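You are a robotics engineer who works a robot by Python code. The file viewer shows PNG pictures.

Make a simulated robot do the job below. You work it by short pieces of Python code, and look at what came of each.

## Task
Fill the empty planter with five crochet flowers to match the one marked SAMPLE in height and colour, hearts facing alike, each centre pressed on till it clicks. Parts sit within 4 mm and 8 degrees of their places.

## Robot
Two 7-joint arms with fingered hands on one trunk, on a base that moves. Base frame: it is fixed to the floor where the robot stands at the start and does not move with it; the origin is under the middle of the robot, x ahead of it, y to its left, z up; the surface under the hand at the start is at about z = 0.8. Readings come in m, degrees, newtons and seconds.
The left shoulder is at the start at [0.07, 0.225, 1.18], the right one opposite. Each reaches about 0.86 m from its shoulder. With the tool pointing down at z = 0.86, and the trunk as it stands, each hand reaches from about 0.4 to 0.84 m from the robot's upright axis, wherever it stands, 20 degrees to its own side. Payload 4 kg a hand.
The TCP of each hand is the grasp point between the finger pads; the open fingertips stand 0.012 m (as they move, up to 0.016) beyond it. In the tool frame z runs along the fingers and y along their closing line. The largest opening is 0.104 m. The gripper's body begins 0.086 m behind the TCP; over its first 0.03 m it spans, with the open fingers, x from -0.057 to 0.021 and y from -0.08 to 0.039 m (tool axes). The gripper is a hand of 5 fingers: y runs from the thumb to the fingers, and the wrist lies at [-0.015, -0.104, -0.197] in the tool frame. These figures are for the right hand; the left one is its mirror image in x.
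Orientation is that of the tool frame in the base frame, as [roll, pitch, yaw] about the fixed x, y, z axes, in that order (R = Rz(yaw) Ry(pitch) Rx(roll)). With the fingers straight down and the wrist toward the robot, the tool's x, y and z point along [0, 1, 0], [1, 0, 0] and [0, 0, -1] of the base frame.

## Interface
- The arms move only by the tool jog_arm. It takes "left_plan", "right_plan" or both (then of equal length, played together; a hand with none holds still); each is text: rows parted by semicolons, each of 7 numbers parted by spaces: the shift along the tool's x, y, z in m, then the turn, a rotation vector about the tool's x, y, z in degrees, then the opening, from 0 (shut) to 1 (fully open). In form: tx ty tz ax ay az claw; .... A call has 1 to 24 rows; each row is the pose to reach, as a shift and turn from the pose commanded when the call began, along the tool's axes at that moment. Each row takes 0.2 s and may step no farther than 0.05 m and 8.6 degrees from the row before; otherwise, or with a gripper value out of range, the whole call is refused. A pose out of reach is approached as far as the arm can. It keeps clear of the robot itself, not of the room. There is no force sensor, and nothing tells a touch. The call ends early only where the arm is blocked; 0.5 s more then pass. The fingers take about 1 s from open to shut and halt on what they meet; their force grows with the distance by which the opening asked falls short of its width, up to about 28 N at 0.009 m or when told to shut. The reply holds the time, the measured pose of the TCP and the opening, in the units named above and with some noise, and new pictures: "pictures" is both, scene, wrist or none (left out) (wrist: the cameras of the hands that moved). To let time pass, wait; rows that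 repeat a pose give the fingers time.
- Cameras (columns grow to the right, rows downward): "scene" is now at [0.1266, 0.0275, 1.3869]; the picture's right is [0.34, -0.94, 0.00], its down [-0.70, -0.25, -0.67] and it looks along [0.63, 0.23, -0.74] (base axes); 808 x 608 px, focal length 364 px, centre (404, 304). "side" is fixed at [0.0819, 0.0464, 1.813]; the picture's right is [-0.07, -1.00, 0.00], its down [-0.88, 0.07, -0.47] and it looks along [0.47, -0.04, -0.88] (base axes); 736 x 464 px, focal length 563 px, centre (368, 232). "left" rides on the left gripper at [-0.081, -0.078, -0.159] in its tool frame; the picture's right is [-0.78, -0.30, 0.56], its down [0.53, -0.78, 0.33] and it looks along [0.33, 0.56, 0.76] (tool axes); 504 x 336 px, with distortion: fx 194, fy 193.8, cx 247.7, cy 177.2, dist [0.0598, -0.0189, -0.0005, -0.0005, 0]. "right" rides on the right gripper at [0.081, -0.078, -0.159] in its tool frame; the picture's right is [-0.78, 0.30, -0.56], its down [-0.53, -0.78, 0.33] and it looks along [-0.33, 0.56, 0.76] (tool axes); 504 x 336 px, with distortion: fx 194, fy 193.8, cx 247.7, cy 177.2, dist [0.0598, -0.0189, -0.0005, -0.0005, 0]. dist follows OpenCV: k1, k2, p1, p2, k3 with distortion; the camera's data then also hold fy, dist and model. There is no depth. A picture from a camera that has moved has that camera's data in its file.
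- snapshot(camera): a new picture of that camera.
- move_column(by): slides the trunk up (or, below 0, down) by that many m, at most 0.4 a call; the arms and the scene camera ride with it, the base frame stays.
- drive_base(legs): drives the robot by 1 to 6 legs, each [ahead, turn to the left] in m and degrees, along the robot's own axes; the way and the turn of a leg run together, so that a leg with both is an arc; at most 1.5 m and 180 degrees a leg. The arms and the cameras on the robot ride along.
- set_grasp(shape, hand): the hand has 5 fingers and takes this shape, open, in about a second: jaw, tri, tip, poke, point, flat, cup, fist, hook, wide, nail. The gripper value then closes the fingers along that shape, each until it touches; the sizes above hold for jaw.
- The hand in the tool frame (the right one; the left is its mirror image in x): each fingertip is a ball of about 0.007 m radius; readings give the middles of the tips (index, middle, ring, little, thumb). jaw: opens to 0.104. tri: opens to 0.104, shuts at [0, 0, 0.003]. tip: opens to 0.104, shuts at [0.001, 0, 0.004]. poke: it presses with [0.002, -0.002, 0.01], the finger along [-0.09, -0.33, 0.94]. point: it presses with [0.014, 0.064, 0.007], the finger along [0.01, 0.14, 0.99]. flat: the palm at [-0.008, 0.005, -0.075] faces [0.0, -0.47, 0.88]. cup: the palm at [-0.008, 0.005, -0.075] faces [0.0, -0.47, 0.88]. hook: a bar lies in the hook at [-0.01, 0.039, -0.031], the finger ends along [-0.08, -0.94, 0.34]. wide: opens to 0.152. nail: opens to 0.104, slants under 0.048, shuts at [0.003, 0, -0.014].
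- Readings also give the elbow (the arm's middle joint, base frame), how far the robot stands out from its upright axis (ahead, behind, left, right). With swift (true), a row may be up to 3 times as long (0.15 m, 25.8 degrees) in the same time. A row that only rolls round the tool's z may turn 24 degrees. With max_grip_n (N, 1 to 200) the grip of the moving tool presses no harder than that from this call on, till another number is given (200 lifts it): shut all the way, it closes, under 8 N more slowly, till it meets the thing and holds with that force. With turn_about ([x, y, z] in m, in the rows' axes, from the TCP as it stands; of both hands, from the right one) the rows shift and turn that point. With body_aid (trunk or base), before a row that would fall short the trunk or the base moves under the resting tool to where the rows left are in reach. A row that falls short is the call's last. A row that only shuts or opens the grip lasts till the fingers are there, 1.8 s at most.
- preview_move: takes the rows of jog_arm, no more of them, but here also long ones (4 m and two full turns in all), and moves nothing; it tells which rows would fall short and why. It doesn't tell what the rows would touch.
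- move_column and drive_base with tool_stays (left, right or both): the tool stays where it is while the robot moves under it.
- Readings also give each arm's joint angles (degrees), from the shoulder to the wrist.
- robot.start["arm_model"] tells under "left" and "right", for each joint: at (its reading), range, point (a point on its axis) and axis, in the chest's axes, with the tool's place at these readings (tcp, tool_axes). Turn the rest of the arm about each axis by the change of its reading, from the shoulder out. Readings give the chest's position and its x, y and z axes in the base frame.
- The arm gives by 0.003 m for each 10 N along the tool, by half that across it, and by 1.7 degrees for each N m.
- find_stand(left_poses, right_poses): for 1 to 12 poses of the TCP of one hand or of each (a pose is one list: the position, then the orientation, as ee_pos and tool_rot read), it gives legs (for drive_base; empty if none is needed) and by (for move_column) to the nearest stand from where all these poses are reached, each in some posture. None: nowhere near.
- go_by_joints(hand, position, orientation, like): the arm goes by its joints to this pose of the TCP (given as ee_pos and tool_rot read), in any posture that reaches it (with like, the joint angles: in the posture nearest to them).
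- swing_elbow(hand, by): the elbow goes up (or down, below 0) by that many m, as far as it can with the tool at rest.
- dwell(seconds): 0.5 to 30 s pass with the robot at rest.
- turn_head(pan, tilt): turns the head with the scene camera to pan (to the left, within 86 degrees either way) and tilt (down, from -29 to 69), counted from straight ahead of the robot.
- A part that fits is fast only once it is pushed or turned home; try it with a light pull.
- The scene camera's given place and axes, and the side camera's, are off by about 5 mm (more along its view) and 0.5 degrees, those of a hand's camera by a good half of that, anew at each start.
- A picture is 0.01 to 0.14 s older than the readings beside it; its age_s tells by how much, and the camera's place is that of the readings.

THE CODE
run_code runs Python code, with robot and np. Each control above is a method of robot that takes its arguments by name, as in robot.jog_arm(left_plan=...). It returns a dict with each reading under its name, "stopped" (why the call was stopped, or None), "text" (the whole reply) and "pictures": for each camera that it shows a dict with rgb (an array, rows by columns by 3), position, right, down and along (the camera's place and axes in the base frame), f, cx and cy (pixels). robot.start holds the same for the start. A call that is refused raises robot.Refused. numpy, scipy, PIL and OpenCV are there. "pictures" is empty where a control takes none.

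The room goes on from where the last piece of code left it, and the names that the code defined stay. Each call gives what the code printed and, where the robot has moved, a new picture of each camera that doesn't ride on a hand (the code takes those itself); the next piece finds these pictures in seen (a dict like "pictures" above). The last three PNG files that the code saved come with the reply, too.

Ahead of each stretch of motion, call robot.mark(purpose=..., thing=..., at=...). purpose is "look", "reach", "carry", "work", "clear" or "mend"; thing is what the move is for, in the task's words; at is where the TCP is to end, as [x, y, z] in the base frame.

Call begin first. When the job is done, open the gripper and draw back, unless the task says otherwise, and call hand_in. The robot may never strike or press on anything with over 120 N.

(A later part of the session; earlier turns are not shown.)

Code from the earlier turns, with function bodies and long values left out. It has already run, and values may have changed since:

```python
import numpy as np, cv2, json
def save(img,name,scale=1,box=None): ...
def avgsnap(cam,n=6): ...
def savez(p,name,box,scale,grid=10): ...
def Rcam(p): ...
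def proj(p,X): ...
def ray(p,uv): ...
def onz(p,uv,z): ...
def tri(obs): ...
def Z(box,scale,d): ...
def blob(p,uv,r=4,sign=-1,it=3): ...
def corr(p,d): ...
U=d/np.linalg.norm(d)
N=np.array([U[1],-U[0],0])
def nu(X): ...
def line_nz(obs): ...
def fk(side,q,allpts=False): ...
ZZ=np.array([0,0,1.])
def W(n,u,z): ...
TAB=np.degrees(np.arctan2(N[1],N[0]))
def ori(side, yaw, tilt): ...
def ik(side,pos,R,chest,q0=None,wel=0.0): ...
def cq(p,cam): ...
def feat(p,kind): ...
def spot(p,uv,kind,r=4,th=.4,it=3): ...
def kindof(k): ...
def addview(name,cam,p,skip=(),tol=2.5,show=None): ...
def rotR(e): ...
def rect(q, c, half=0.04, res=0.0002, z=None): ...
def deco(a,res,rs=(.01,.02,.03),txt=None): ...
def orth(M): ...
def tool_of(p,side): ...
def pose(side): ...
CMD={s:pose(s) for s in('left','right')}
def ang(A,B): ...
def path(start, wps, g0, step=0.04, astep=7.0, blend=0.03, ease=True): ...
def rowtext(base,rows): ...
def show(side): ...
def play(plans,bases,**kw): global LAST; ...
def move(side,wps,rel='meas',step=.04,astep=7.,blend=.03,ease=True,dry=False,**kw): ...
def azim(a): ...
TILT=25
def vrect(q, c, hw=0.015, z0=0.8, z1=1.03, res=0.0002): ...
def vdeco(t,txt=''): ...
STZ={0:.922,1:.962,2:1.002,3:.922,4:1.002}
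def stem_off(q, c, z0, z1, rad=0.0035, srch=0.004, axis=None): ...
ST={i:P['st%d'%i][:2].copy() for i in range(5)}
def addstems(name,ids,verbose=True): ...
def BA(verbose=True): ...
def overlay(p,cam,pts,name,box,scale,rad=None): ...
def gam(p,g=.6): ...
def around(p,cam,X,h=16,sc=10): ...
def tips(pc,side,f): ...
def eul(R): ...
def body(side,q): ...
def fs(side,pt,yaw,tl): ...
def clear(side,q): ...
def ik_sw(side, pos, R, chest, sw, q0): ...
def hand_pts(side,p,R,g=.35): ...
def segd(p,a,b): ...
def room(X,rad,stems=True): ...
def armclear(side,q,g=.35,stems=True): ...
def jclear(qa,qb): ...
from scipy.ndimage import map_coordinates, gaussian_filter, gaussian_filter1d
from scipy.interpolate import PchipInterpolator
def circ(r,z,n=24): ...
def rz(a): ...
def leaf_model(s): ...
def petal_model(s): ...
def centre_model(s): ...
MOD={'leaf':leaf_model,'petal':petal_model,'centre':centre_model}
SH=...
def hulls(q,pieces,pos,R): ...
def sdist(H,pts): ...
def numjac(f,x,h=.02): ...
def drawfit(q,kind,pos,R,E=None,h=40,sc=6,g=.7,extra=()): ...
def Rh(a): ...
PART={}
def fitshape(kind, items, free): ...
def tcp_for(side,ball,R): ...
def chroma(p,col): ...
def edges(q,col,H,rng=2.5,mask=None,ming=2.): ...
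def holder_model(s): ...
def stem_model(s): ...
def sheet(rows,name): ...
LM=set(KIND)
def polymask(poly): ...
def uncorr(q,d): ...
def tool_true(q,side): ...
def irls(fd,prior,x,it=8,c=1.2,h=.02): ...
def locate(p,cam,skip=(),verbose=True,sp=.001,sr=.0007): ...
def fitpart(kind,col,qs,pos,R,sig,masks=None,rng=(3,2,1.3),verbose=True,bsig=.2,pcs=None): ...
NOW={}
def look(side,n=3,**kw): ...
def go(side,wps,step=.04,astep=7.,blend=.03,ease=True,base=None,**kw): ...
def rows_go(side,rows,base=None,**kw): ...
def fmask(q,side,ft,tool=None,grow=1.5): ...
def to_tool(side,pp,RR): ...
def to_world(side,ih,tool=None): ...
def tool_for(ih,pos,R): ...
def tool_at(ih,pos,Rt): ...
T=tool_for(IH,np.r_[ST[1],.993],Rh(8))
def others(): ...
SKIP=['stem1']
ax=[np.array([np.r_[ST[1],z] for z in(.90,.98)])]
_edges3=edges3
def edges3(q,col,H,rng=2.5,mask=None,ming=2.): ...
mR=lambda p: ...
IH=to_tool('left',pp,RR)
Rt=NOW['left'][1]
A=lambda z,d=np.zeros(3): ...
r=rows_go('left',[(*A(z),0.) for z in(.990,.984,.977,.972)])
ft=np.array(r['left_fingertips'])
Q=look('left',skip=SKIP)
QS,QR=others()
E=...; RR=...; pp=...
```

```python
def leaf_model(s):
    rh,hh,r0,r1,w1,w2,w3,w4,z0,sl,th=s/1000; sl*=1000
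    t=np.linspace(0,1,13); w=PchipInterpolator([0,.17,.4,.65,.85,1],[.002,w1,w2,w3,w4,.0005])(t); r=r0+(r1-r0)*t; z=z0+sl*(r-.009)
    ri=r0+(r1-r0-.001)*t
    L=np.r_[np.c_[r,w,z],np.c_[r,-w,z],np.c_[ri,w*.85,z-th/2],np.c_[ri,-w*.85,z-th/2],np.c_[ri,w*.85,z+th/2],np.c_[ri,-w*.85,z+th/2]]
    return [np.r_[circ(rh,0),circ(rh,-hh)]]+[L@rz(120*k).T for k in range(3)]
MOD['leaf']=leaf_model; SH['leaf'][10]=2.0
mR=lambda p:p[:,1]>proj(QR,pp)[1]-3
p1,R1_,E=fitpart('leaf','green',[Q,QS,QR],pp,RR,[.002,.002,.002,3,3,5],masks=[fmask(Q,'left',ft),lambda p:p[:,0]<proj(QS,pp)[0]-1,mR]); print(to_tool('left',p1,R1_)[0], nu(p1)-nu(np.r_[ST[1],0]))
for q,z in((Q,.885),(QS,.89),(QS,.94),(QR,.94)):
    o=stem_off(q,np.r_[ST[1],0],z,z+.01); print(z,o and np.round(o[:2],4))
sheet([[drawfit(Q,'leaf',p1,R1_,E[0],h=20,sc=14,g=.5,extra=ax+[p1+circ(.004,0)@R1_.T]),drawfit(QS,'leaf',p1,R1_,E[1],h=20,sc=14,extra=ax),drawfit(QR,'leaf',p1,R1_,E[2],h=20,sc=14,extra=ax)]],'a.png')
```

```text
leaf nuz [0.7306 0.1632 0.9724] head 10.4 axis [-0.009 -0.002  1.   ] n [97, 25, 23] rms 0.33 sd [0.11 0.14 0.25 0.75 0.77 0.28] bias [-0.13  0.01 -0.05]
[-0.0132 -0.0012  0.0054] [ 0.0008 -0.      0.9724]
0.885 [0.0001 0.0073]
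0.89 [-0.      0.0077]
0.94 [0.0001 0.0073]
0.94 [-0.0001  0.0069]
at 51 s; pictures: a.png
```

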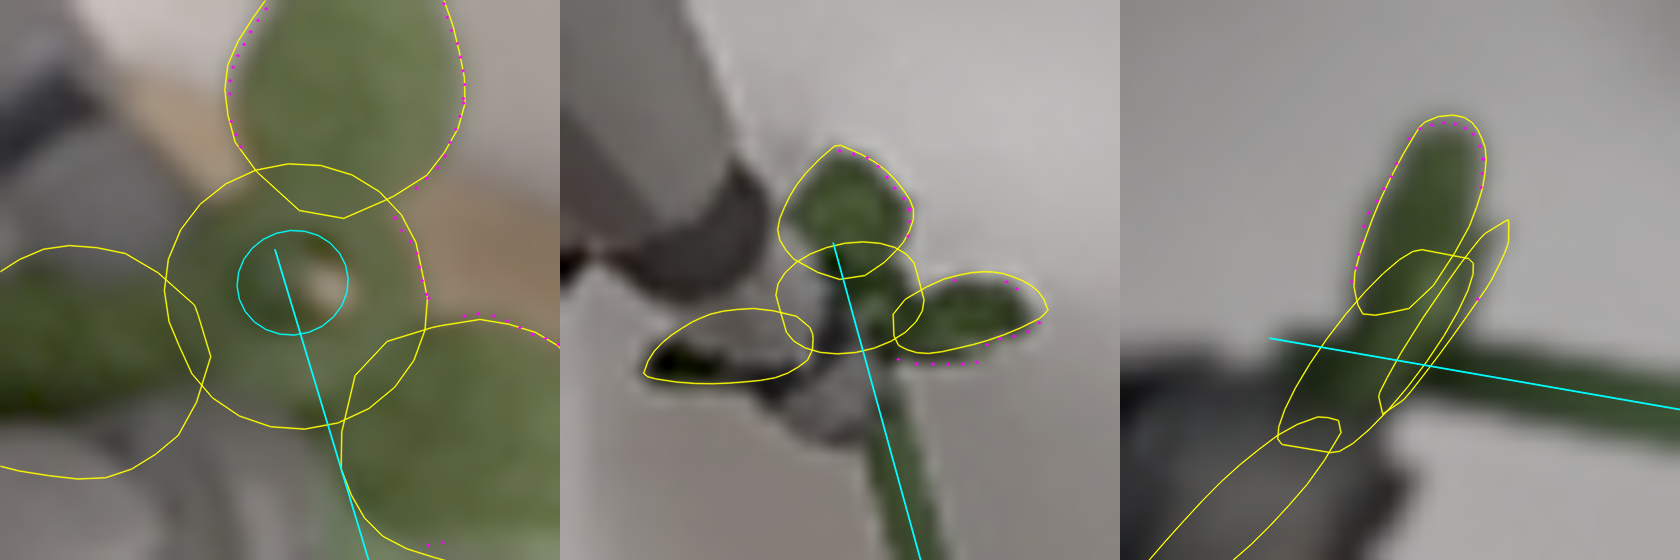

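```python
IH=to_tool('left',p1+W(.0001,-.0003,0),R1_); Rt=NOW['left'][1]
robot.mark(purpose='carry',thing='leaf ring down the medium stem',at=A(.958)[0].tolist())
r=rows_go('left',[(*A(z),0.) for z in(.971,.968,.965,.962,.958)]); ft=np.array(r['left_fingertips']); print(ft[[0,4]])
Q=look('left',skip=SKIP); QS,QR=others()
pp,RR=to_world('left',IH)
mR=lambda p:p[:,1]>proj(QR,pp)[1]-3
p1,R1_,E=fitpart('leaf','green',[Q,QS,QR],pp,RR,[.002,.002,.002,4,4,5],masks=[fmask(Q,'left',ft),lambda p:p[:,0]<proj(QS,pp)[0]-1,mR]); print(to_tool('left',p1,R1_)[0], nu(p1)-nu(np.r_[ST[1],0]))
for q,z in((Q,.885),(QS,.89),(QS,.925),(QR,.925)):
    o=stem_off(q,np.r_[ST[1],0],z,z+.01); print(z,o and np.round(o[:2],4))
sheet([[drawfit(Q,'leaf',p1,R1_,E[0],h=35,sc=8,g=.5,extra=ax+[p1+circ(.004,0)@R1_.T]),drawfit(QS,'leaf',p1,R1_,E[1],h=20,sc=14,extra=ax),drawfit(QR,'leaf',p1,R1_,E[2],h=20,sc=14,extra=ax)]],'a.png')
```

```text
left nuz [0.7208 0.1756 0.9568] yaw 43.5  err vs cmd mm [-0.   0.9 -0.4] deg 0.08 gap 0.0063 q [49.1, 21.2, -34.1, 89.0, 13.5, -88.1, 80.4] elbow [0.3465 0.3258 0.9921] t 52.3 rows 5
[[-0.0009  0.0088  0.0041]
 [-0.0003 -0.0129  0.0033]]
locate left [0.66 0.55 0.07] [-0.03  0.02  0.01] sd [0.23 0.26 0.36] res 0.18 c1 c2 ho1 ho2 ho3 stem2 stem3
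   left true tcp [0.7205 0.1748 0.9564] minus cmd [-0.3  0.  -0.9] deg 0.06
locate scene [0.03 0.45 0.4 ] [0.01 0.01 0.01] sd [0.4  0.43 0.36] res 0.19 blue c1 c2 c3 c4 ho0 ho1 ho2 ho3 ho4 lp2 lp3 lp4 pink purple red stem0 stem2 stem3 stem4 white
locate right [0.02 0.73 0.05] [ 0.02 -0.01 -0.03] sd [0.3  0.41 0.59] res 0.15 ho1 ho2 ho3 ho4 lp3 lp4 stem2 stem3 stem4
leaf nuz [0.7288 0.164  0.9571] head 8.4 axis [-0.019  0.038  0.999] n [92, 31, 24] rms 0.23 sd [0.11 0.12 0.23 0.63 0.72 0.25] bias [0.02 0.03 0.14]
[-0.0126 -0.0014  0.0051] [-0.001   0.0007  0.9571]
0.885 [-0.0003  0.0069]
0.89 [-0.0002  0.0077]
0.925 [-0.0002  0.0072]
0.925 [-0.0005  0.0071]
at 56 s; pictures: scene, side, a.png
```

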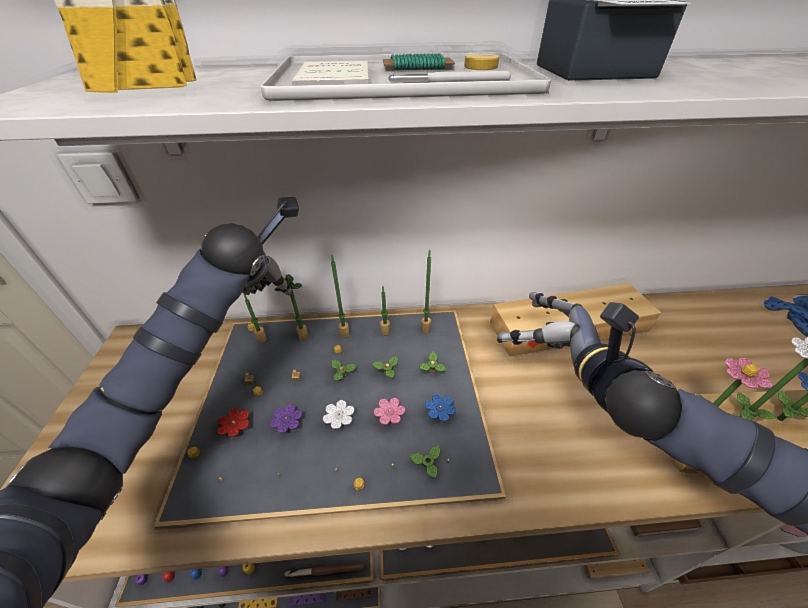

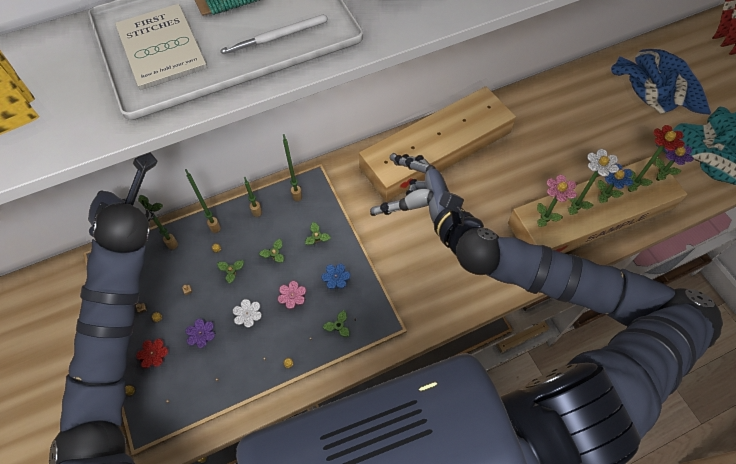

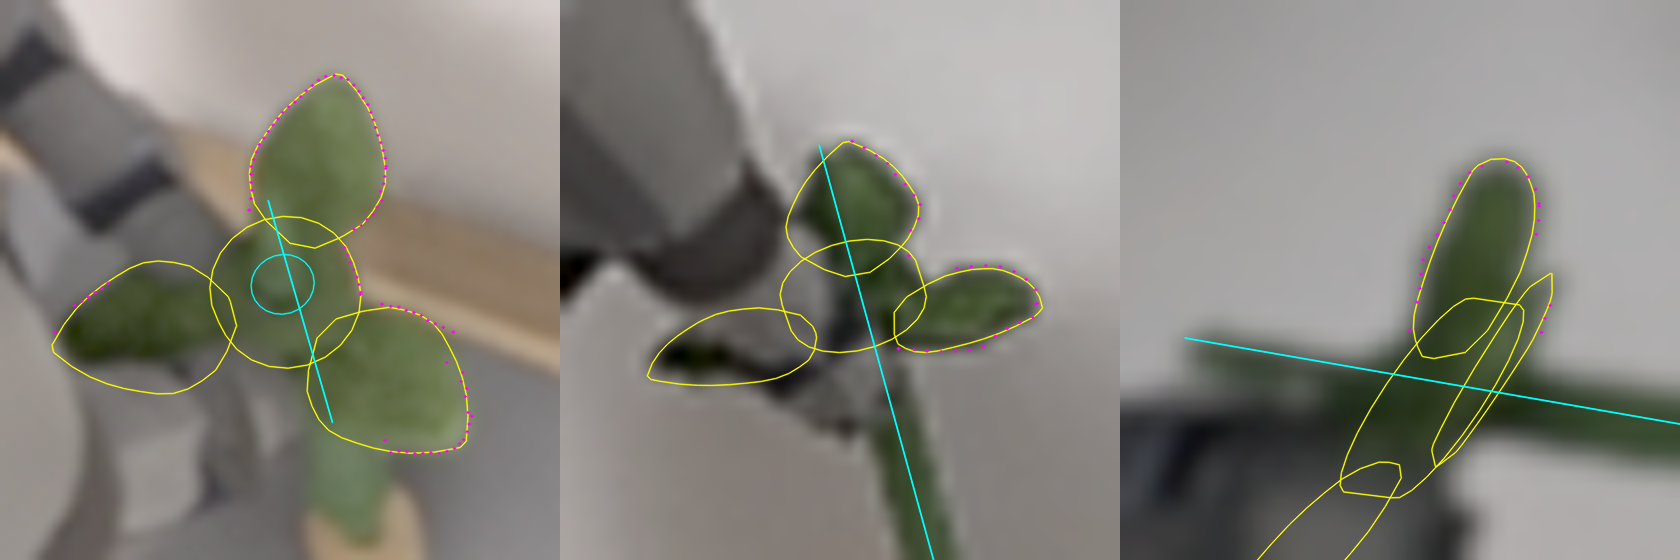

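```python
IH=to_tool('left',p1,R1_); Rt=NOW['left'][1]
robot.mark(purpose='carry',thing='leaf ring down to the collar of the medium stem',at=A(.874)[0].tolist())
r=rows_go('left',[(*A(z),0.) for z in(.952,.942,.930,.918,.906,.895,.886,.879,.874)]); ft=np.array(r['left_fingertips']); print(ft[[0,4]])
Q=look('left',skip=SKIP); QS,QR=others()
pp,RR=to_world('left',IH)
p1,R1_,E=fitpart('leaf','green',[Q,QS],pp,RR,[.002,.002,.002,4,4,5],masks=[fmask(Q,'left',ft),lambda p:p[:,0]<proj(QS,pp)[0]-1]); print(to_tool('left',p1,R1_)[0], nu(p1)-nu(np.r_[ST[1],0]))
for q,z in((Q,.945),(QS,.945),(QR,.945)):
    o=stem_off(q,np.r_[ST[1],0],z,z+.01); print(z,o and np.round(o[:2],4))
sheet([[drawfit(Q,'leaf',p1,R1_,E[0],h=70,sc=4,g=.7,extra=ax),drawfit(QS,'leaf',p1,R1_,E[1],h=28,sc=10,extra=ax),drawfit(QR,'leaf',p1,R1_,h=28,sc=10,extra=ax)]],'a.png')
```

```text
left nuz [0.7215 0.1752 0.8749] yaw 43.5  err vs cmd mm [0.1 1.2 1.6] deg 0.03 gap 0.0062 q [42.5, 21.1, -36.6, 84.3, 9.7, -77.6, 83.5] elbow [0.322  0.3271 0.9645] t 58.3 rows 9
[[-0.0009  0.0088  0.0041]
 [-0.0003 -0.0129  0.0033]]
locate left [1.53 0.59 0.19] [-0.07 -0.    0.04] sd [0.18 0.16 0.2 ] res 0.21 c1 c2 ho2 ho3 stem2
   left true tcp [0.7216 0.1736 0.8741] minus cmd [ 0.2 -0.4  0.8] deg 0.08
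locate scene [0.08 0.4  0.27] [0.   0.   0.01] sd [0.4  0.43 0.36] res 0.21 blue c1 c2 c3 c4 ho0 ho1 ho2 ho3 ho4 lp2 lp3 lp4 pink purple red stem2 stem3 stem4 white
locate right [0.01 0.73 0.1 ] [ 0.02 -0.01 -0.04] sd [0.3  0.4  0.58] res 0.14 ho1 ho2 ho3 ho4 lp3 lp4 stem2 stem3 stem4
leaf nuz [0.7293 0.1627 0.875 ] head 6.4 axis [-0.03   0.007  1.   ] n [92, 25] rms 0.30 sd [0.17 0.21 0.54 0.89 0.76 0.27] bias [ 0.07 -0.06]
[-0.0123 -0.0019  0.0047] [-0.0005 -0.0005  0.875 ]
0.945 [-0.0009  0.0078]
0.945 [-0.0007  0.0075]
0.945 [0.0003 0.0071]
at 62 s; pictures: scene, side, a.png
```

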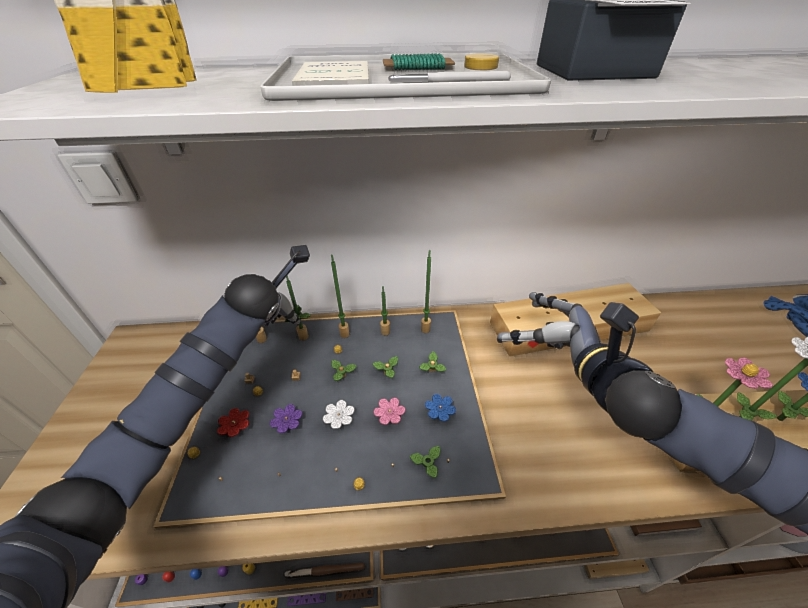

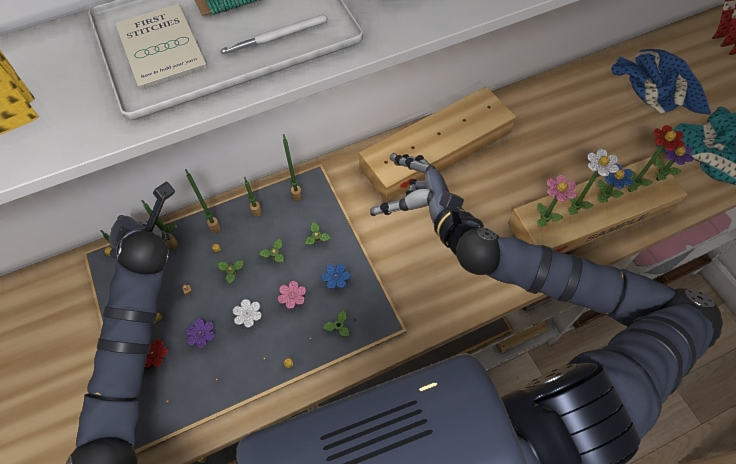

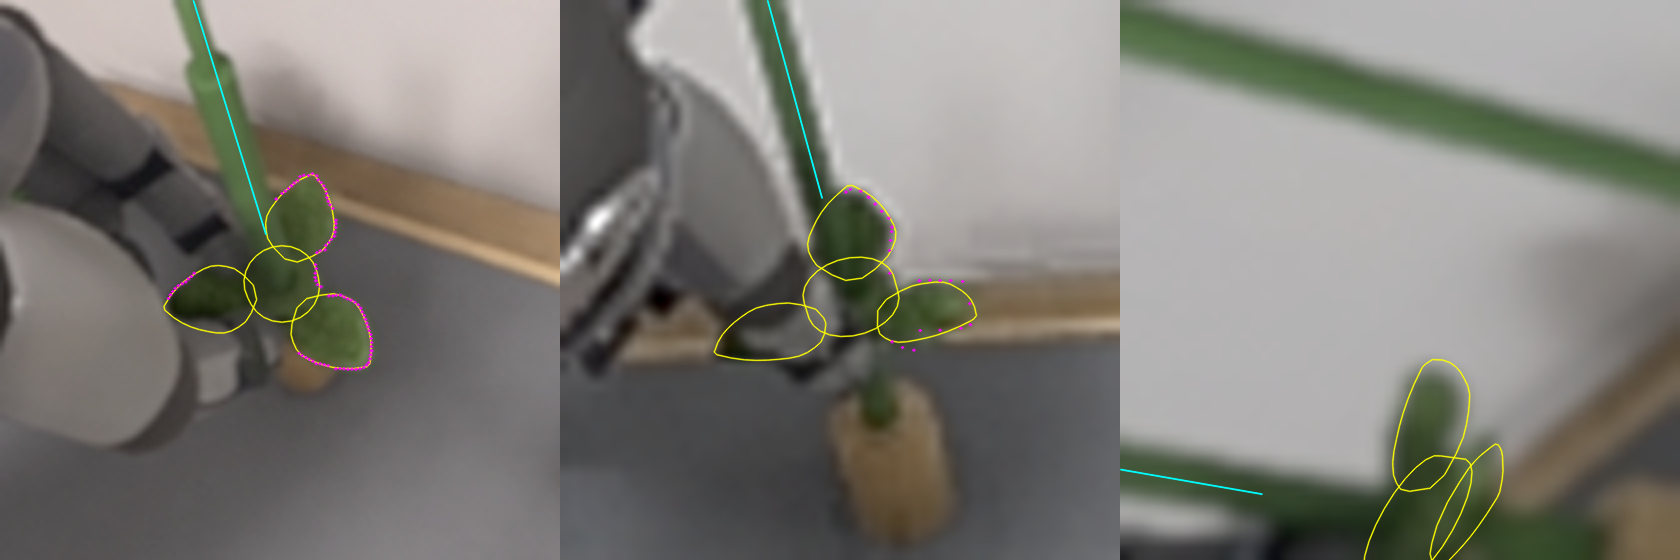

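```python
LM.discard('stem1'); SKIP=[]
c=CMD['left']; robot.mark(purpose='clear',thing='leaf ring on the medium stem',at=(c[0]+azim(150)*.03+[0,0,.015]).tolist())
r=rows_go('left',[(c[0]+[0,0,-.001],c[1],0.),(c[0]+[0,0,-.001],c[1],.24)],base=c)
def head(R): return np.degrees(np.arctan2(R[1,0],R[0,0]))-TAB
def petal_grasp(col,yaw):
    R=ori('left',yaw,TILT); b=PART[col][0].copy(); b[2]=.8263; return tcp_for('left',b,R),R
G,RL=petal_grasp('pink',head(PART['pink'][1])-30)
c=CMD['left']; robot.mark(purpose='reach',thing='pink petal ring',at=G.tolist())
r=go('left',[(c[0]+azim(145)*.028+[0,0,.014],c[1],.24),(c[0]+azim(175)*.07+[0,0,.02],ori('left',36,TILT),.35),(G+[0,0,.04],RL,.6),(G,RL,.6)],step=.03,blend=.025); ft=np.array(r['left_fingertips']); print(ft[[0,4]])
Q=look('left'); QS,QR=others()
tp,tR=NOW['left']
a=overlay(gam(Q),None,[tp+tR@(ft[0]+[-.001,0,-.001]),tp+tR@(ft[4]+[-.001,0,-.001])],None,(200,160,310,270),7,[.007,.007])
sheet([[a,vdeco(vrect(QS,np.r_[ST[1],0],.04,.82,.99,.00022)),vdeco(vrect(QR,np.r_[ST[1],0],.04,.82,.99,.00022))]],'a.png')
```

```text
left nuz [0.7222 0.1748 0.8737] yaw 43.3  err vs cmd mm [0.7 0.8 1.4] deg 0.12 gap 0.023 q [42.4, 21.1, -36.5, 84.2, 9.8, -77.4, 83.4] elbow [0.3189 0.3281 0.9649] t 63.7 rows 2
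left nuz [ 0.5199 -0.0143  0.8297] yaw 0.5  err vs cmd mm [0.5 0.3 1.6] deg 0.24 gap 0.0624 q [27.4, 22.9, -51.8, 112.6, 15.2, -71.1, 69.0] elbow [0.2542 0.3318 0.9176] t 67.1 rows 14
[[ 0.0004  0.0381  0.0033]
 [-0.0004 -0.0387  0.0025]]
locate left [0.59 1.41 0.91] [-0.04 -0.03  0.  ] sd [0.17 0.16 0.19] res 0.15 blue c1 ho0 ho1 ho2 ho3 ho4 lp3 lp4 pink stem2 stem3 stem4 white
   left true tcp [ 0.5189 -0.0142  0.8281] minus cmd [-0.5  0.4 -0. ] deg 0.19
locate scene [0.09 0.43 0.56] [0.   0.   0.02] sd [0.41 0.43 0.37] res 0.22 blue c1 c2 c3 c4 ho0 ho1 ho2 ho3 ho4 lp2 lp3 lp4 pink red stem0 stem2 stem3 stem4
locate right [0.02 0.77 0.14] [ 0.02 -0.01 -0.03] sd [0.3  0.41 0.59] res 0.12 ho1 ho2 ho3 ho4 lp3 lp4 stem2 stem3 stem4
at 72 s; pictures: scene, side, a.png
```

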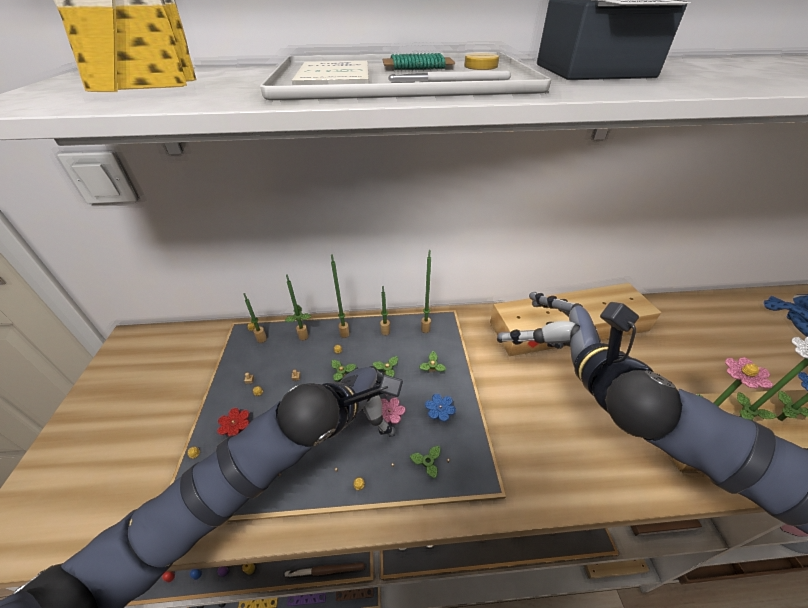

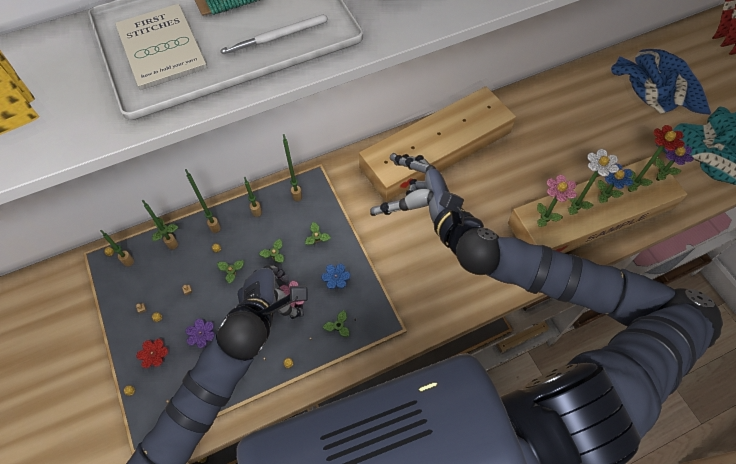

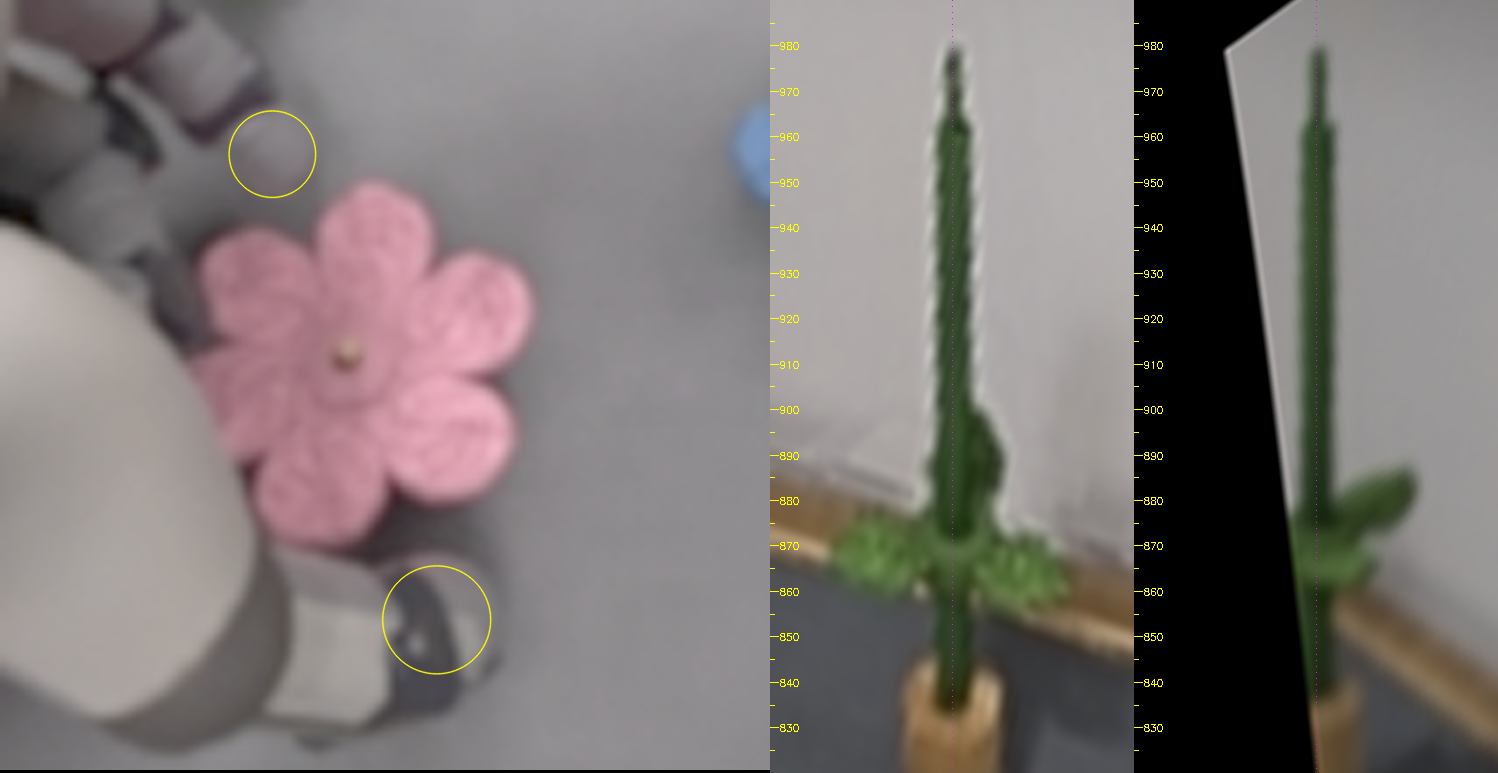

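```python
pp,RR,E=fitpart('petal','pink',[Q],*PART['pink'],[.001,.001,.0003,1,1,3],masks=[fmask(Q,'left',ft)])
robot.mark(purpose='reach',thing='pink petal ring',at=G.tolist())
r=rows_go('left',[(G,RL,.56),(G,RL,0.)],max_grip_n=5); ft=np.array(r['left_fingertips']); print(ft[[0,4]])
LM.discard('pink'); Q=look('left')
pp,RR,E=fitpart('petal','pink',[Q],pp,RR,[.002,.002,.0007,5,5,8],masks=[fmask(Q,'left',ft)]); IH=to_tool('left',pp,RR); print(IH[0])
sheet([[drawfit(Q,None,pp,RR,h=45,sc=8),drawfit(Q,'petal',pp,RR,E[0],h=45,sc=8)]],'a.png')
```

```text
petal nuz [ 0.5195 -0.0165  0.8258] head 30.6 axis [-0.003  0.002  1.   ] n [123] rms 0.16 sd [0.14 0.09 0.29 0.63 0.63 0.23] bias [-0.18]
left nuz [ 0.5198 -0.0135  0.8296] yaw 0.6  err vs cmd mm [0.4 1.1 1.5] deg 0.19 gap 0.0478 q [27.5, 22.8, -51.7, 112.4, 15.2, -71.1, 68.9] elbow [0.2542 0.3318 0.9176] t 73.3 rows 2
[[-0.0003  0.0296  0.0042]
 [-0.0005 -0.0322  0.0032]]
locate left [1.12 0.28 1.5 ] [-0.02  0.01 -0.  ] sd [0.18 0.17 0.19] res 0.16 blue c1 ho0 ho1 ho2 ho3 ho4 lp3 lp4 stem2 stem3 stem4 white
   left true tcp [ 0.52   -0.0145  0.828 ] minus cmd [ 0.6  0.1 -0.2] deg 0.16
petal nuz [ 0.5197 -0.0167  0.8259] head 30.0 axis [ 0.004 -0.001  1.   ] n [89] rms 0.21 sd [0.29 0.14 0.64 0.96 0.98 0.35] bias [-0.05]
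[-0.0011 -0.0004  0.0028]
at 74 s; pictures: scene, side, a.png
```

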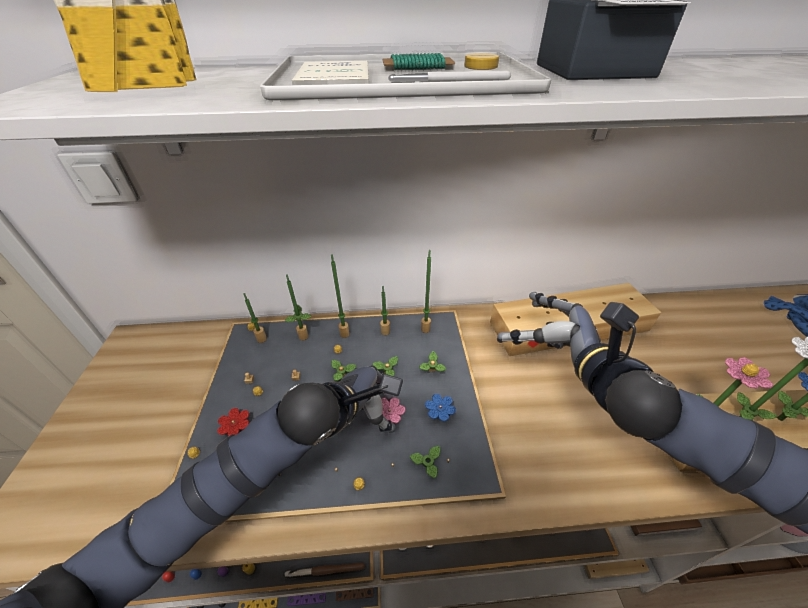

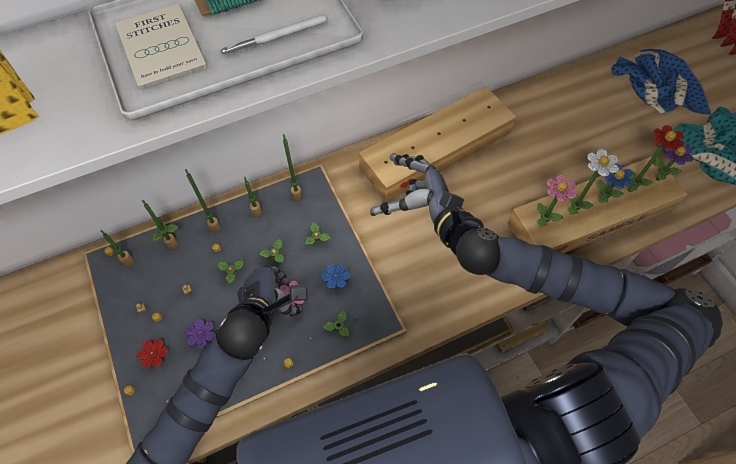

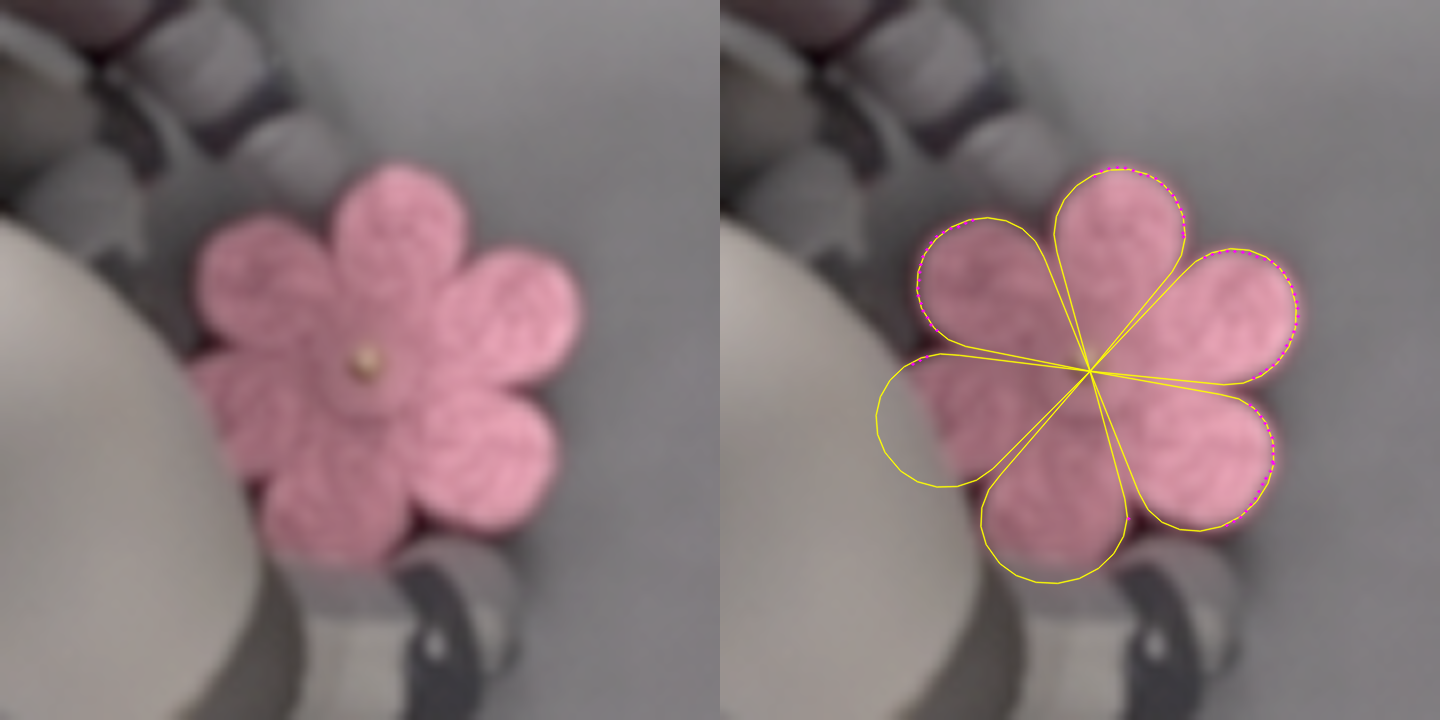

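```python
r=robot.dwell(seconds=.6); ft=np.array(r['left_fingertips']); print(r['left_finger_gap'],ft[[0,4]])
Q=look('left')
pp,RR,E=fitpart('petal','pink',[Q],pp,RR,[.002,.002,.0007,5,5,8],masks=[fmask(Q,'left',ft)]); IH=to_tool('left',pp,RR); print(IH[0])
sheet([[drawfit(Q,None,pp,RR,h=45,sc=8),drawfit(Q,'petal',pp,RR,E[0],h=45,sc=8)]],'a.png')
```

```text
0.0478 [[-0.0003  0.0296  0.0042]
 [-0.0005 -0.0322  0.0032]]
locate left [1.09 0.28 1.48] [-0.03  0.01 -0.  ] sd [0.18 0.17 0.19] res 0.16 blue c1 ho0 ho1 ho2 ho3 ho4 lp3 lp4 stem2 stem3 stem4 white
   left true tcp [ 0.52   -0.0144  0.828 ] minus cmd [ 0.6  0.1 -0.1] deg 0.16
petal nuz [ 0.5197 -0.0167  0.8259] head 30.1 axis [ 0.001 -0.002  1.   ] n [90] rms 0.19 sd [0.29 0.14 0.64 0.95 0.95 0.34] bias [-0.07]
[-0.0011 -0.0004  0.0028]
at 77 s; pictures: scene, side, a.png
```

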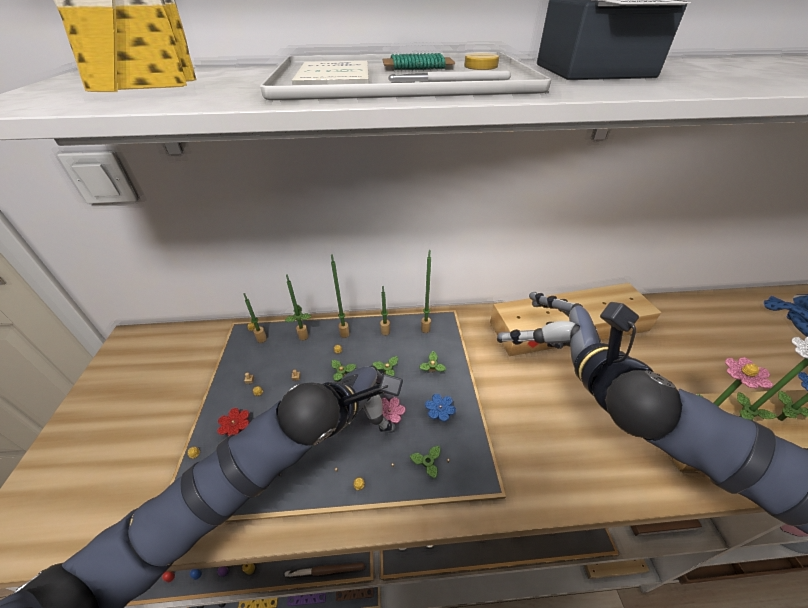

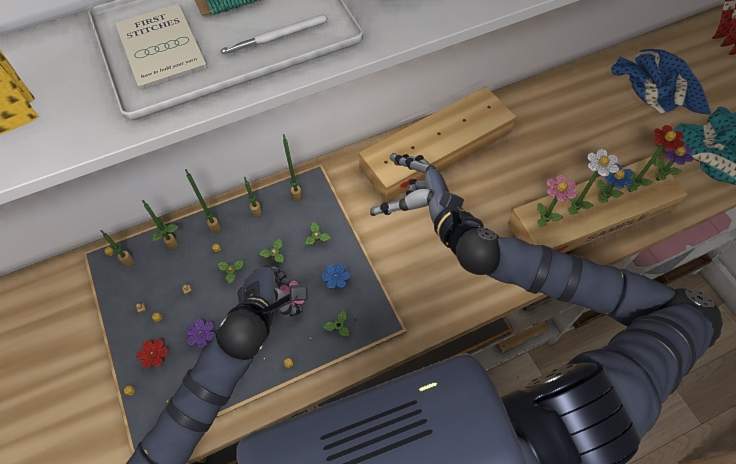

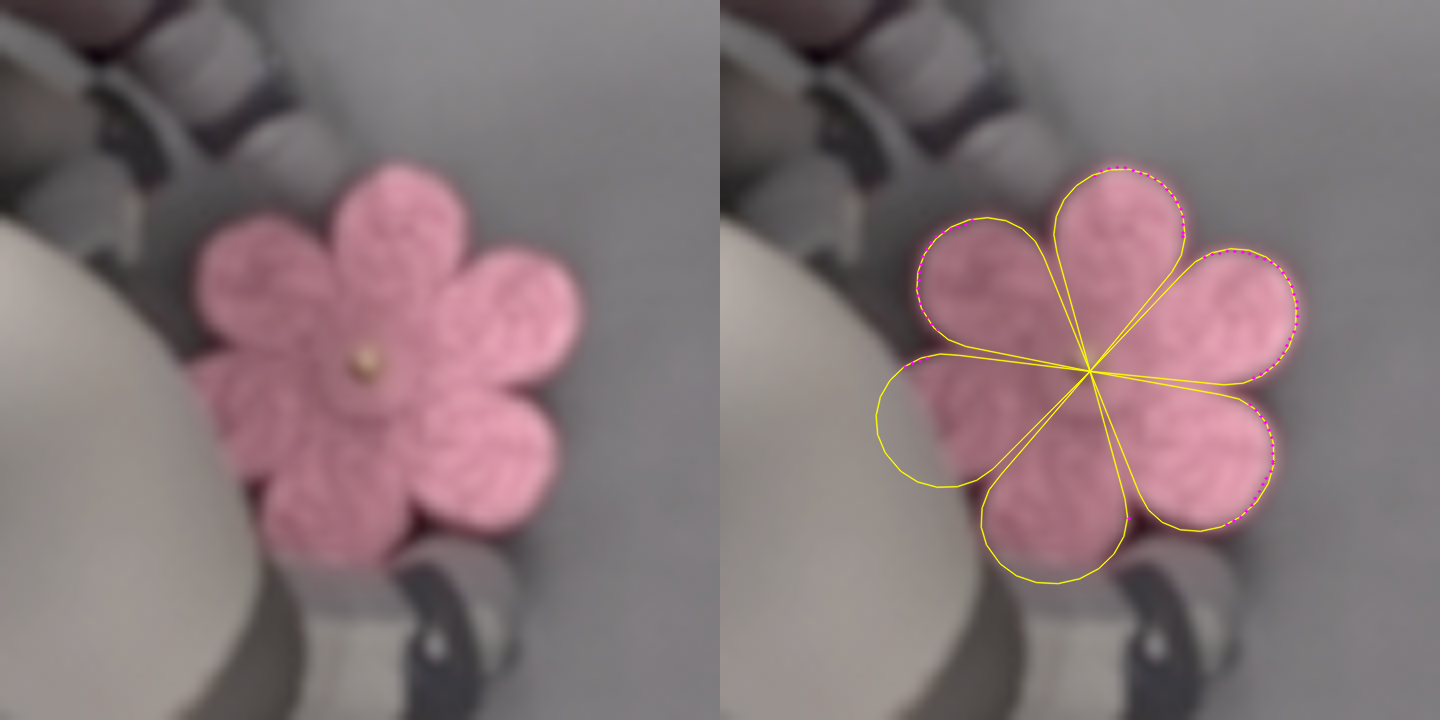

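```python
c=CMD['left']; robot.mark(purpose='carry',thing='pink petal ring',at=(c[0]+[0,0,.03]).tolist())
r=rows_go('left',[(c[0]+[0,0,dz],c[1],0.) for dz in(.004,.011,.02,.03)],base=c); ft=np.array(r['left_fingertips']); print(ft[[0,4]])
Q=look('left'); QS=locate(avgsnap('scene',4),'scene')
pp,RR,E=fitpart('petal','pink',[Q],*to_world('left',IH),[.002,.002,.0007,5,5,8],masks=[fmask(Q,'left',ft)]); print(to_tool('left',pp,RR)[0])
sheet([[drawfit(Q,None,pp,RR,h=40,sc=7),drawfit(Q,'petal',pp,RR,E[0],h=40,sc=7),drawfit(QS,'petal',pp,RR,h=28,sc=10)]],'a.png')
```

```text
left nuz [ 0.5204 -0.0149  0.8608] yaw 0.7  err vs cmd mm [ 1.  -0.3  2.7] deg 0.28 gap 0.0478 q [29.9, 22.2, -50.2, 115.3, 17.8, -76.5, 68.8] elbow [0.2644 0.33   0.9224] t 78.0 rows 4
[[-0.0003  0.0296  0.0042]
 [-0.0005 -0.0322  0.0032]]
locate left [0.04 2.06 1.61] [-0.03  0.02 -0.  ] sd [0.17 0.18 0.21] res 0.13 blue ho0 ho1 ho2 ho3 ho4 lp3 lp4 stem0 stem2 stem3 stem4 white
   left true tcp [ 0.5196 -0.0143  0.8583] minus cmd [0.2 0.2 0.1] deg 0.32
locate scene [0.06 0.35 0.41] [-0.    0.    0.02] sd [0.41 0.46 0.44] res 0.21 blue c1 c2 c4 ho0 ho1 ho2 ho3 ho4 lp2 lp4 red stem0 stem2 stem3 stem4 white
petal nuz [ 0.5193 -0.0168  0.856 ] head 29.8 axis [0.003 0.011 1.   ] n [89] rms 0.18 sd [0.29 0.13 0.65 0.96 0.96 0.35] bias [-0.22]
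[-0.0013 -0.0003  0.0031]
at 80 s; pictures: scene, side, a.png
```

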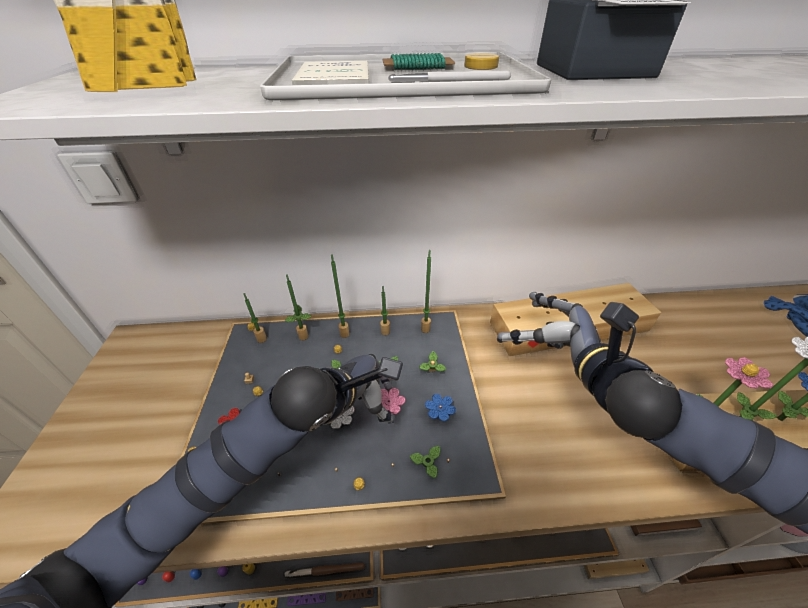

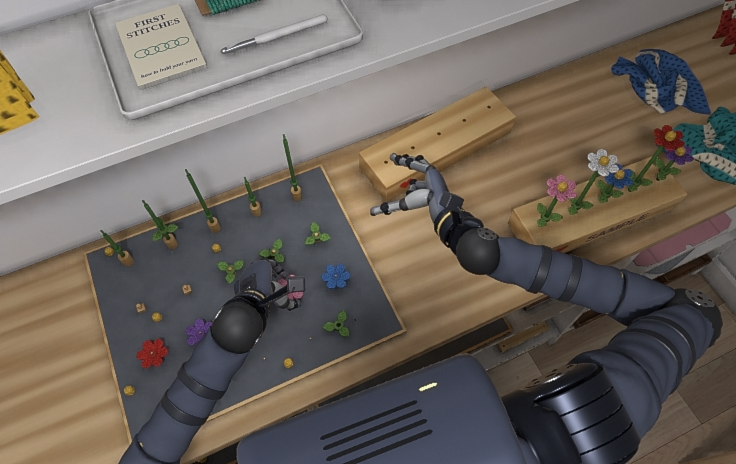

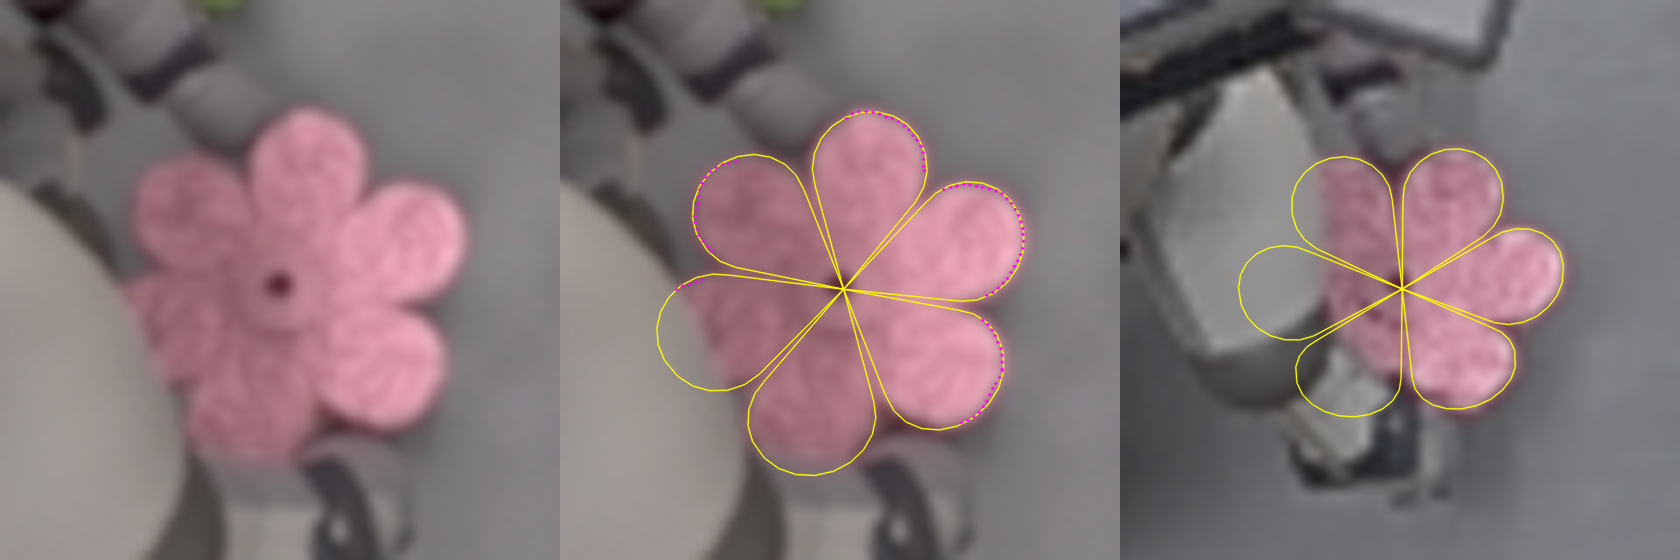

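```python
def stem_top(i,views,verbose=True,prior=None):
    # views: (q,z0,z1); the stem leans about a pivot in its holder
    A_=[];b=[];c=np.r_[ST[i],0]; zt=STZ[i]+.0175; out=[]
    for q,z0,z1 in views:
        tip=z0>STZ[i]; rad=.0018 if tip else .0035
        o=stem_off(q,c,z0,z1,rad=rad,srch=.004)
        if not o or abs(o[1]-2*rad)>.0017: out.append(None); continue
        d=c-q['position']; d[2]=0; d/=np.linalg.norm(d); rt=np.cross(d,ZZ); k=((z0+z1)/2-.82)/(zt-.82); sg=.12*np.linalg.norm(np.r_[ST[i],z0]-q['position'])/q['f']+.0001
        A_.append(rt[:2]*k/sg); b.append(o[0]/sg); out.append((round(o[0]*1000,2),round(o[1]*1000,1)))
    pr=np.zeros(2) if prior is None else prior[:2]-ST[i]
    A_+= [np.array([1,0])/.0015,np.array([0,1])/.0015]; b+=list(pr/.0015)
    A_=np.array(A_); x=np.linalg.lstsq(A_,np.array(b),rcond=None)[0]; C=np.linalg.inv(A_.T@A_); X=np.r_[ST[i]+x,zt]
    if verbose: print('stem',i,'tip',nu(X),'lean mm',(nu(np.r_[x,0])[:2]*1000).round(2),'sd',(np.sqrt([N[:2]@C@N[:2],U[:2]@C@U[:2]])*1000).round(2),out)
    return X
QR=locate(avgsnap('right',4),'right')
TIP=stem_top(1,[(QS,.945,.957),(QS,.965,.976),(QR,.945,.957),(QR,.965,.976),(Q,.945,.957),(Q,.92,.935)])
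IH=to_tool('left',pp,RR)
T=tool_for(IH,TIP+[0,0,.011],Rh(38)); print(nu(T[0]))
robot.mark(purpose='carry',thing='pink petal ring onto the medium stem',at=T[0].tolist())
r=go('left',[(T[0]-N*.075-U*.005+[0,0,.004],T[1],0.),(T[0],T[1],0.)],step=.03,blend=.04); ft=np.array(r['left_fingertips']); print(ft[[0,4]])
Q=look('left'); QS,QR=others()
TIP=stem_top(1,[(QS,.945,.957),(QR,.945,.957),(QR,.965,.976)],prior=TIP)
pp,RR=to_world('left',IH)
pp,RR,E=fitpart('petal','pink',[Q,QS,QR],pp,RR,[.001,.001,.001,3,3,4],masks=[fmask(Q,'left',ft),fmask(QS,'left',ft,NOW['left']),fmask(QR,'left',ft,NOW['left'])]); print(to_tool('left',pp,RR)[0],'off',nu(pp-TIP))
ax=[np.array([np.r_[ST[1],.82],TIP])]
sheet([[drawfit(Q,'petal',pp,RR,E[0],h=40,sc=7,extra=ax+[pp+circ(.0021,0)@RR.T]),drawfit(QS,'petal',pp,RR,E[1],h=20,sc=14,extra=ax),drawfit(QR,'petal',pp,RR,E[2],h=28,sc=10,extra=ax)]],'a.png')
```

```text
locate right [-0.02  0.68 -0.02] [ 0.02 -0.01 -0.03] sd [0.3  0.4  0.58] res 0.14 ho1 ho2 ho3 ho4 lp3 lp4 stem2 stem3 stem4
stem 1 tip [0.73   0.163  0.9795] lean mm [ 0.25 -0.29] sd [0.53 0.36] [(np.float64(0.33), np.float64(7.5)), (np.float64(0.28), np.float64(3.7)), (np.float64(0.22), np.float64(7.1)), (np.float64(0.41), np.float64(3.5)), (np.float64(0.34), np.float64(7.5)), (np.float64(0.3), np.float64(7.3))]
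[0.73   0.1654 0.9928]
left nuz [0.7296 0.1654 0.9963] yaw 8.7  err vs cmd mm [-0.4  0.   3.5] deg 0.34 gap 0.0476 q [56.7, 27.3, -33.7, 80.9, 43.9, -75.2, 44.2] elbow [0.3573 0.3631 1.0346] t 85.5 rows 13
[[-0.0007  0.0293  0.0033]
 [-0.0005 -0.0322  0.0032]]
locate left [0.39 0.65 1.89] [-0.01 -0.01 -0.  ] sd [0.21 0.27 0.32] res 0.19 c1 ho0 ho1 ho2 ho3 ho4 lp2 lp3 lp4 stem2 stem3 stem4
   left true tcp [0.7303 0.1655 0.9941] minus cmd [0.3 0.1 1.3] deg 0.33
locate scene [0.07 0.49 0.61] [0.01 0.   0.02] sd [0.4  0.43 0.36] res 0.19 blue c1 c2 c3 c4 ho0 ho1 ho2 ho3 ho4 lp2 lp3 lp4 purple red stem0 stem2 stem3 stem4 white
locate right [-0.02  0.68  0.14] [ 0.01 -0.01 -0.02] sd [0.3  0.41 0.59] res 0.16 ho1 ho2 ho3 ho4 lp3 lp4 stem2 stem3 stem4
stem 1 tip [0.73   0.1629 0.9795] lean mm [ 0.27 -0.34] sd [0.57 0.52] [(np.float64(0.33), np.float64(7.6)), (np.float64(0.36), np.float64(7.1)), (np.float64(0.37), np.float64(3.4))]
petal nuz [0.7294 0.1632 0.9919] head 38.7 axis [0.01  0.018 1.   ] n [67, 23, 23] rms 0.34 sd [0.16 0.16 0.48 1.03 0.93 0.34] bias [-0.25 -0.08 -0.06]
[-0.0011 -0.0012  0.0028] off [-0.0006  0.0003  0.0124]
at 90 s; pictures: scene, side, a.png
```

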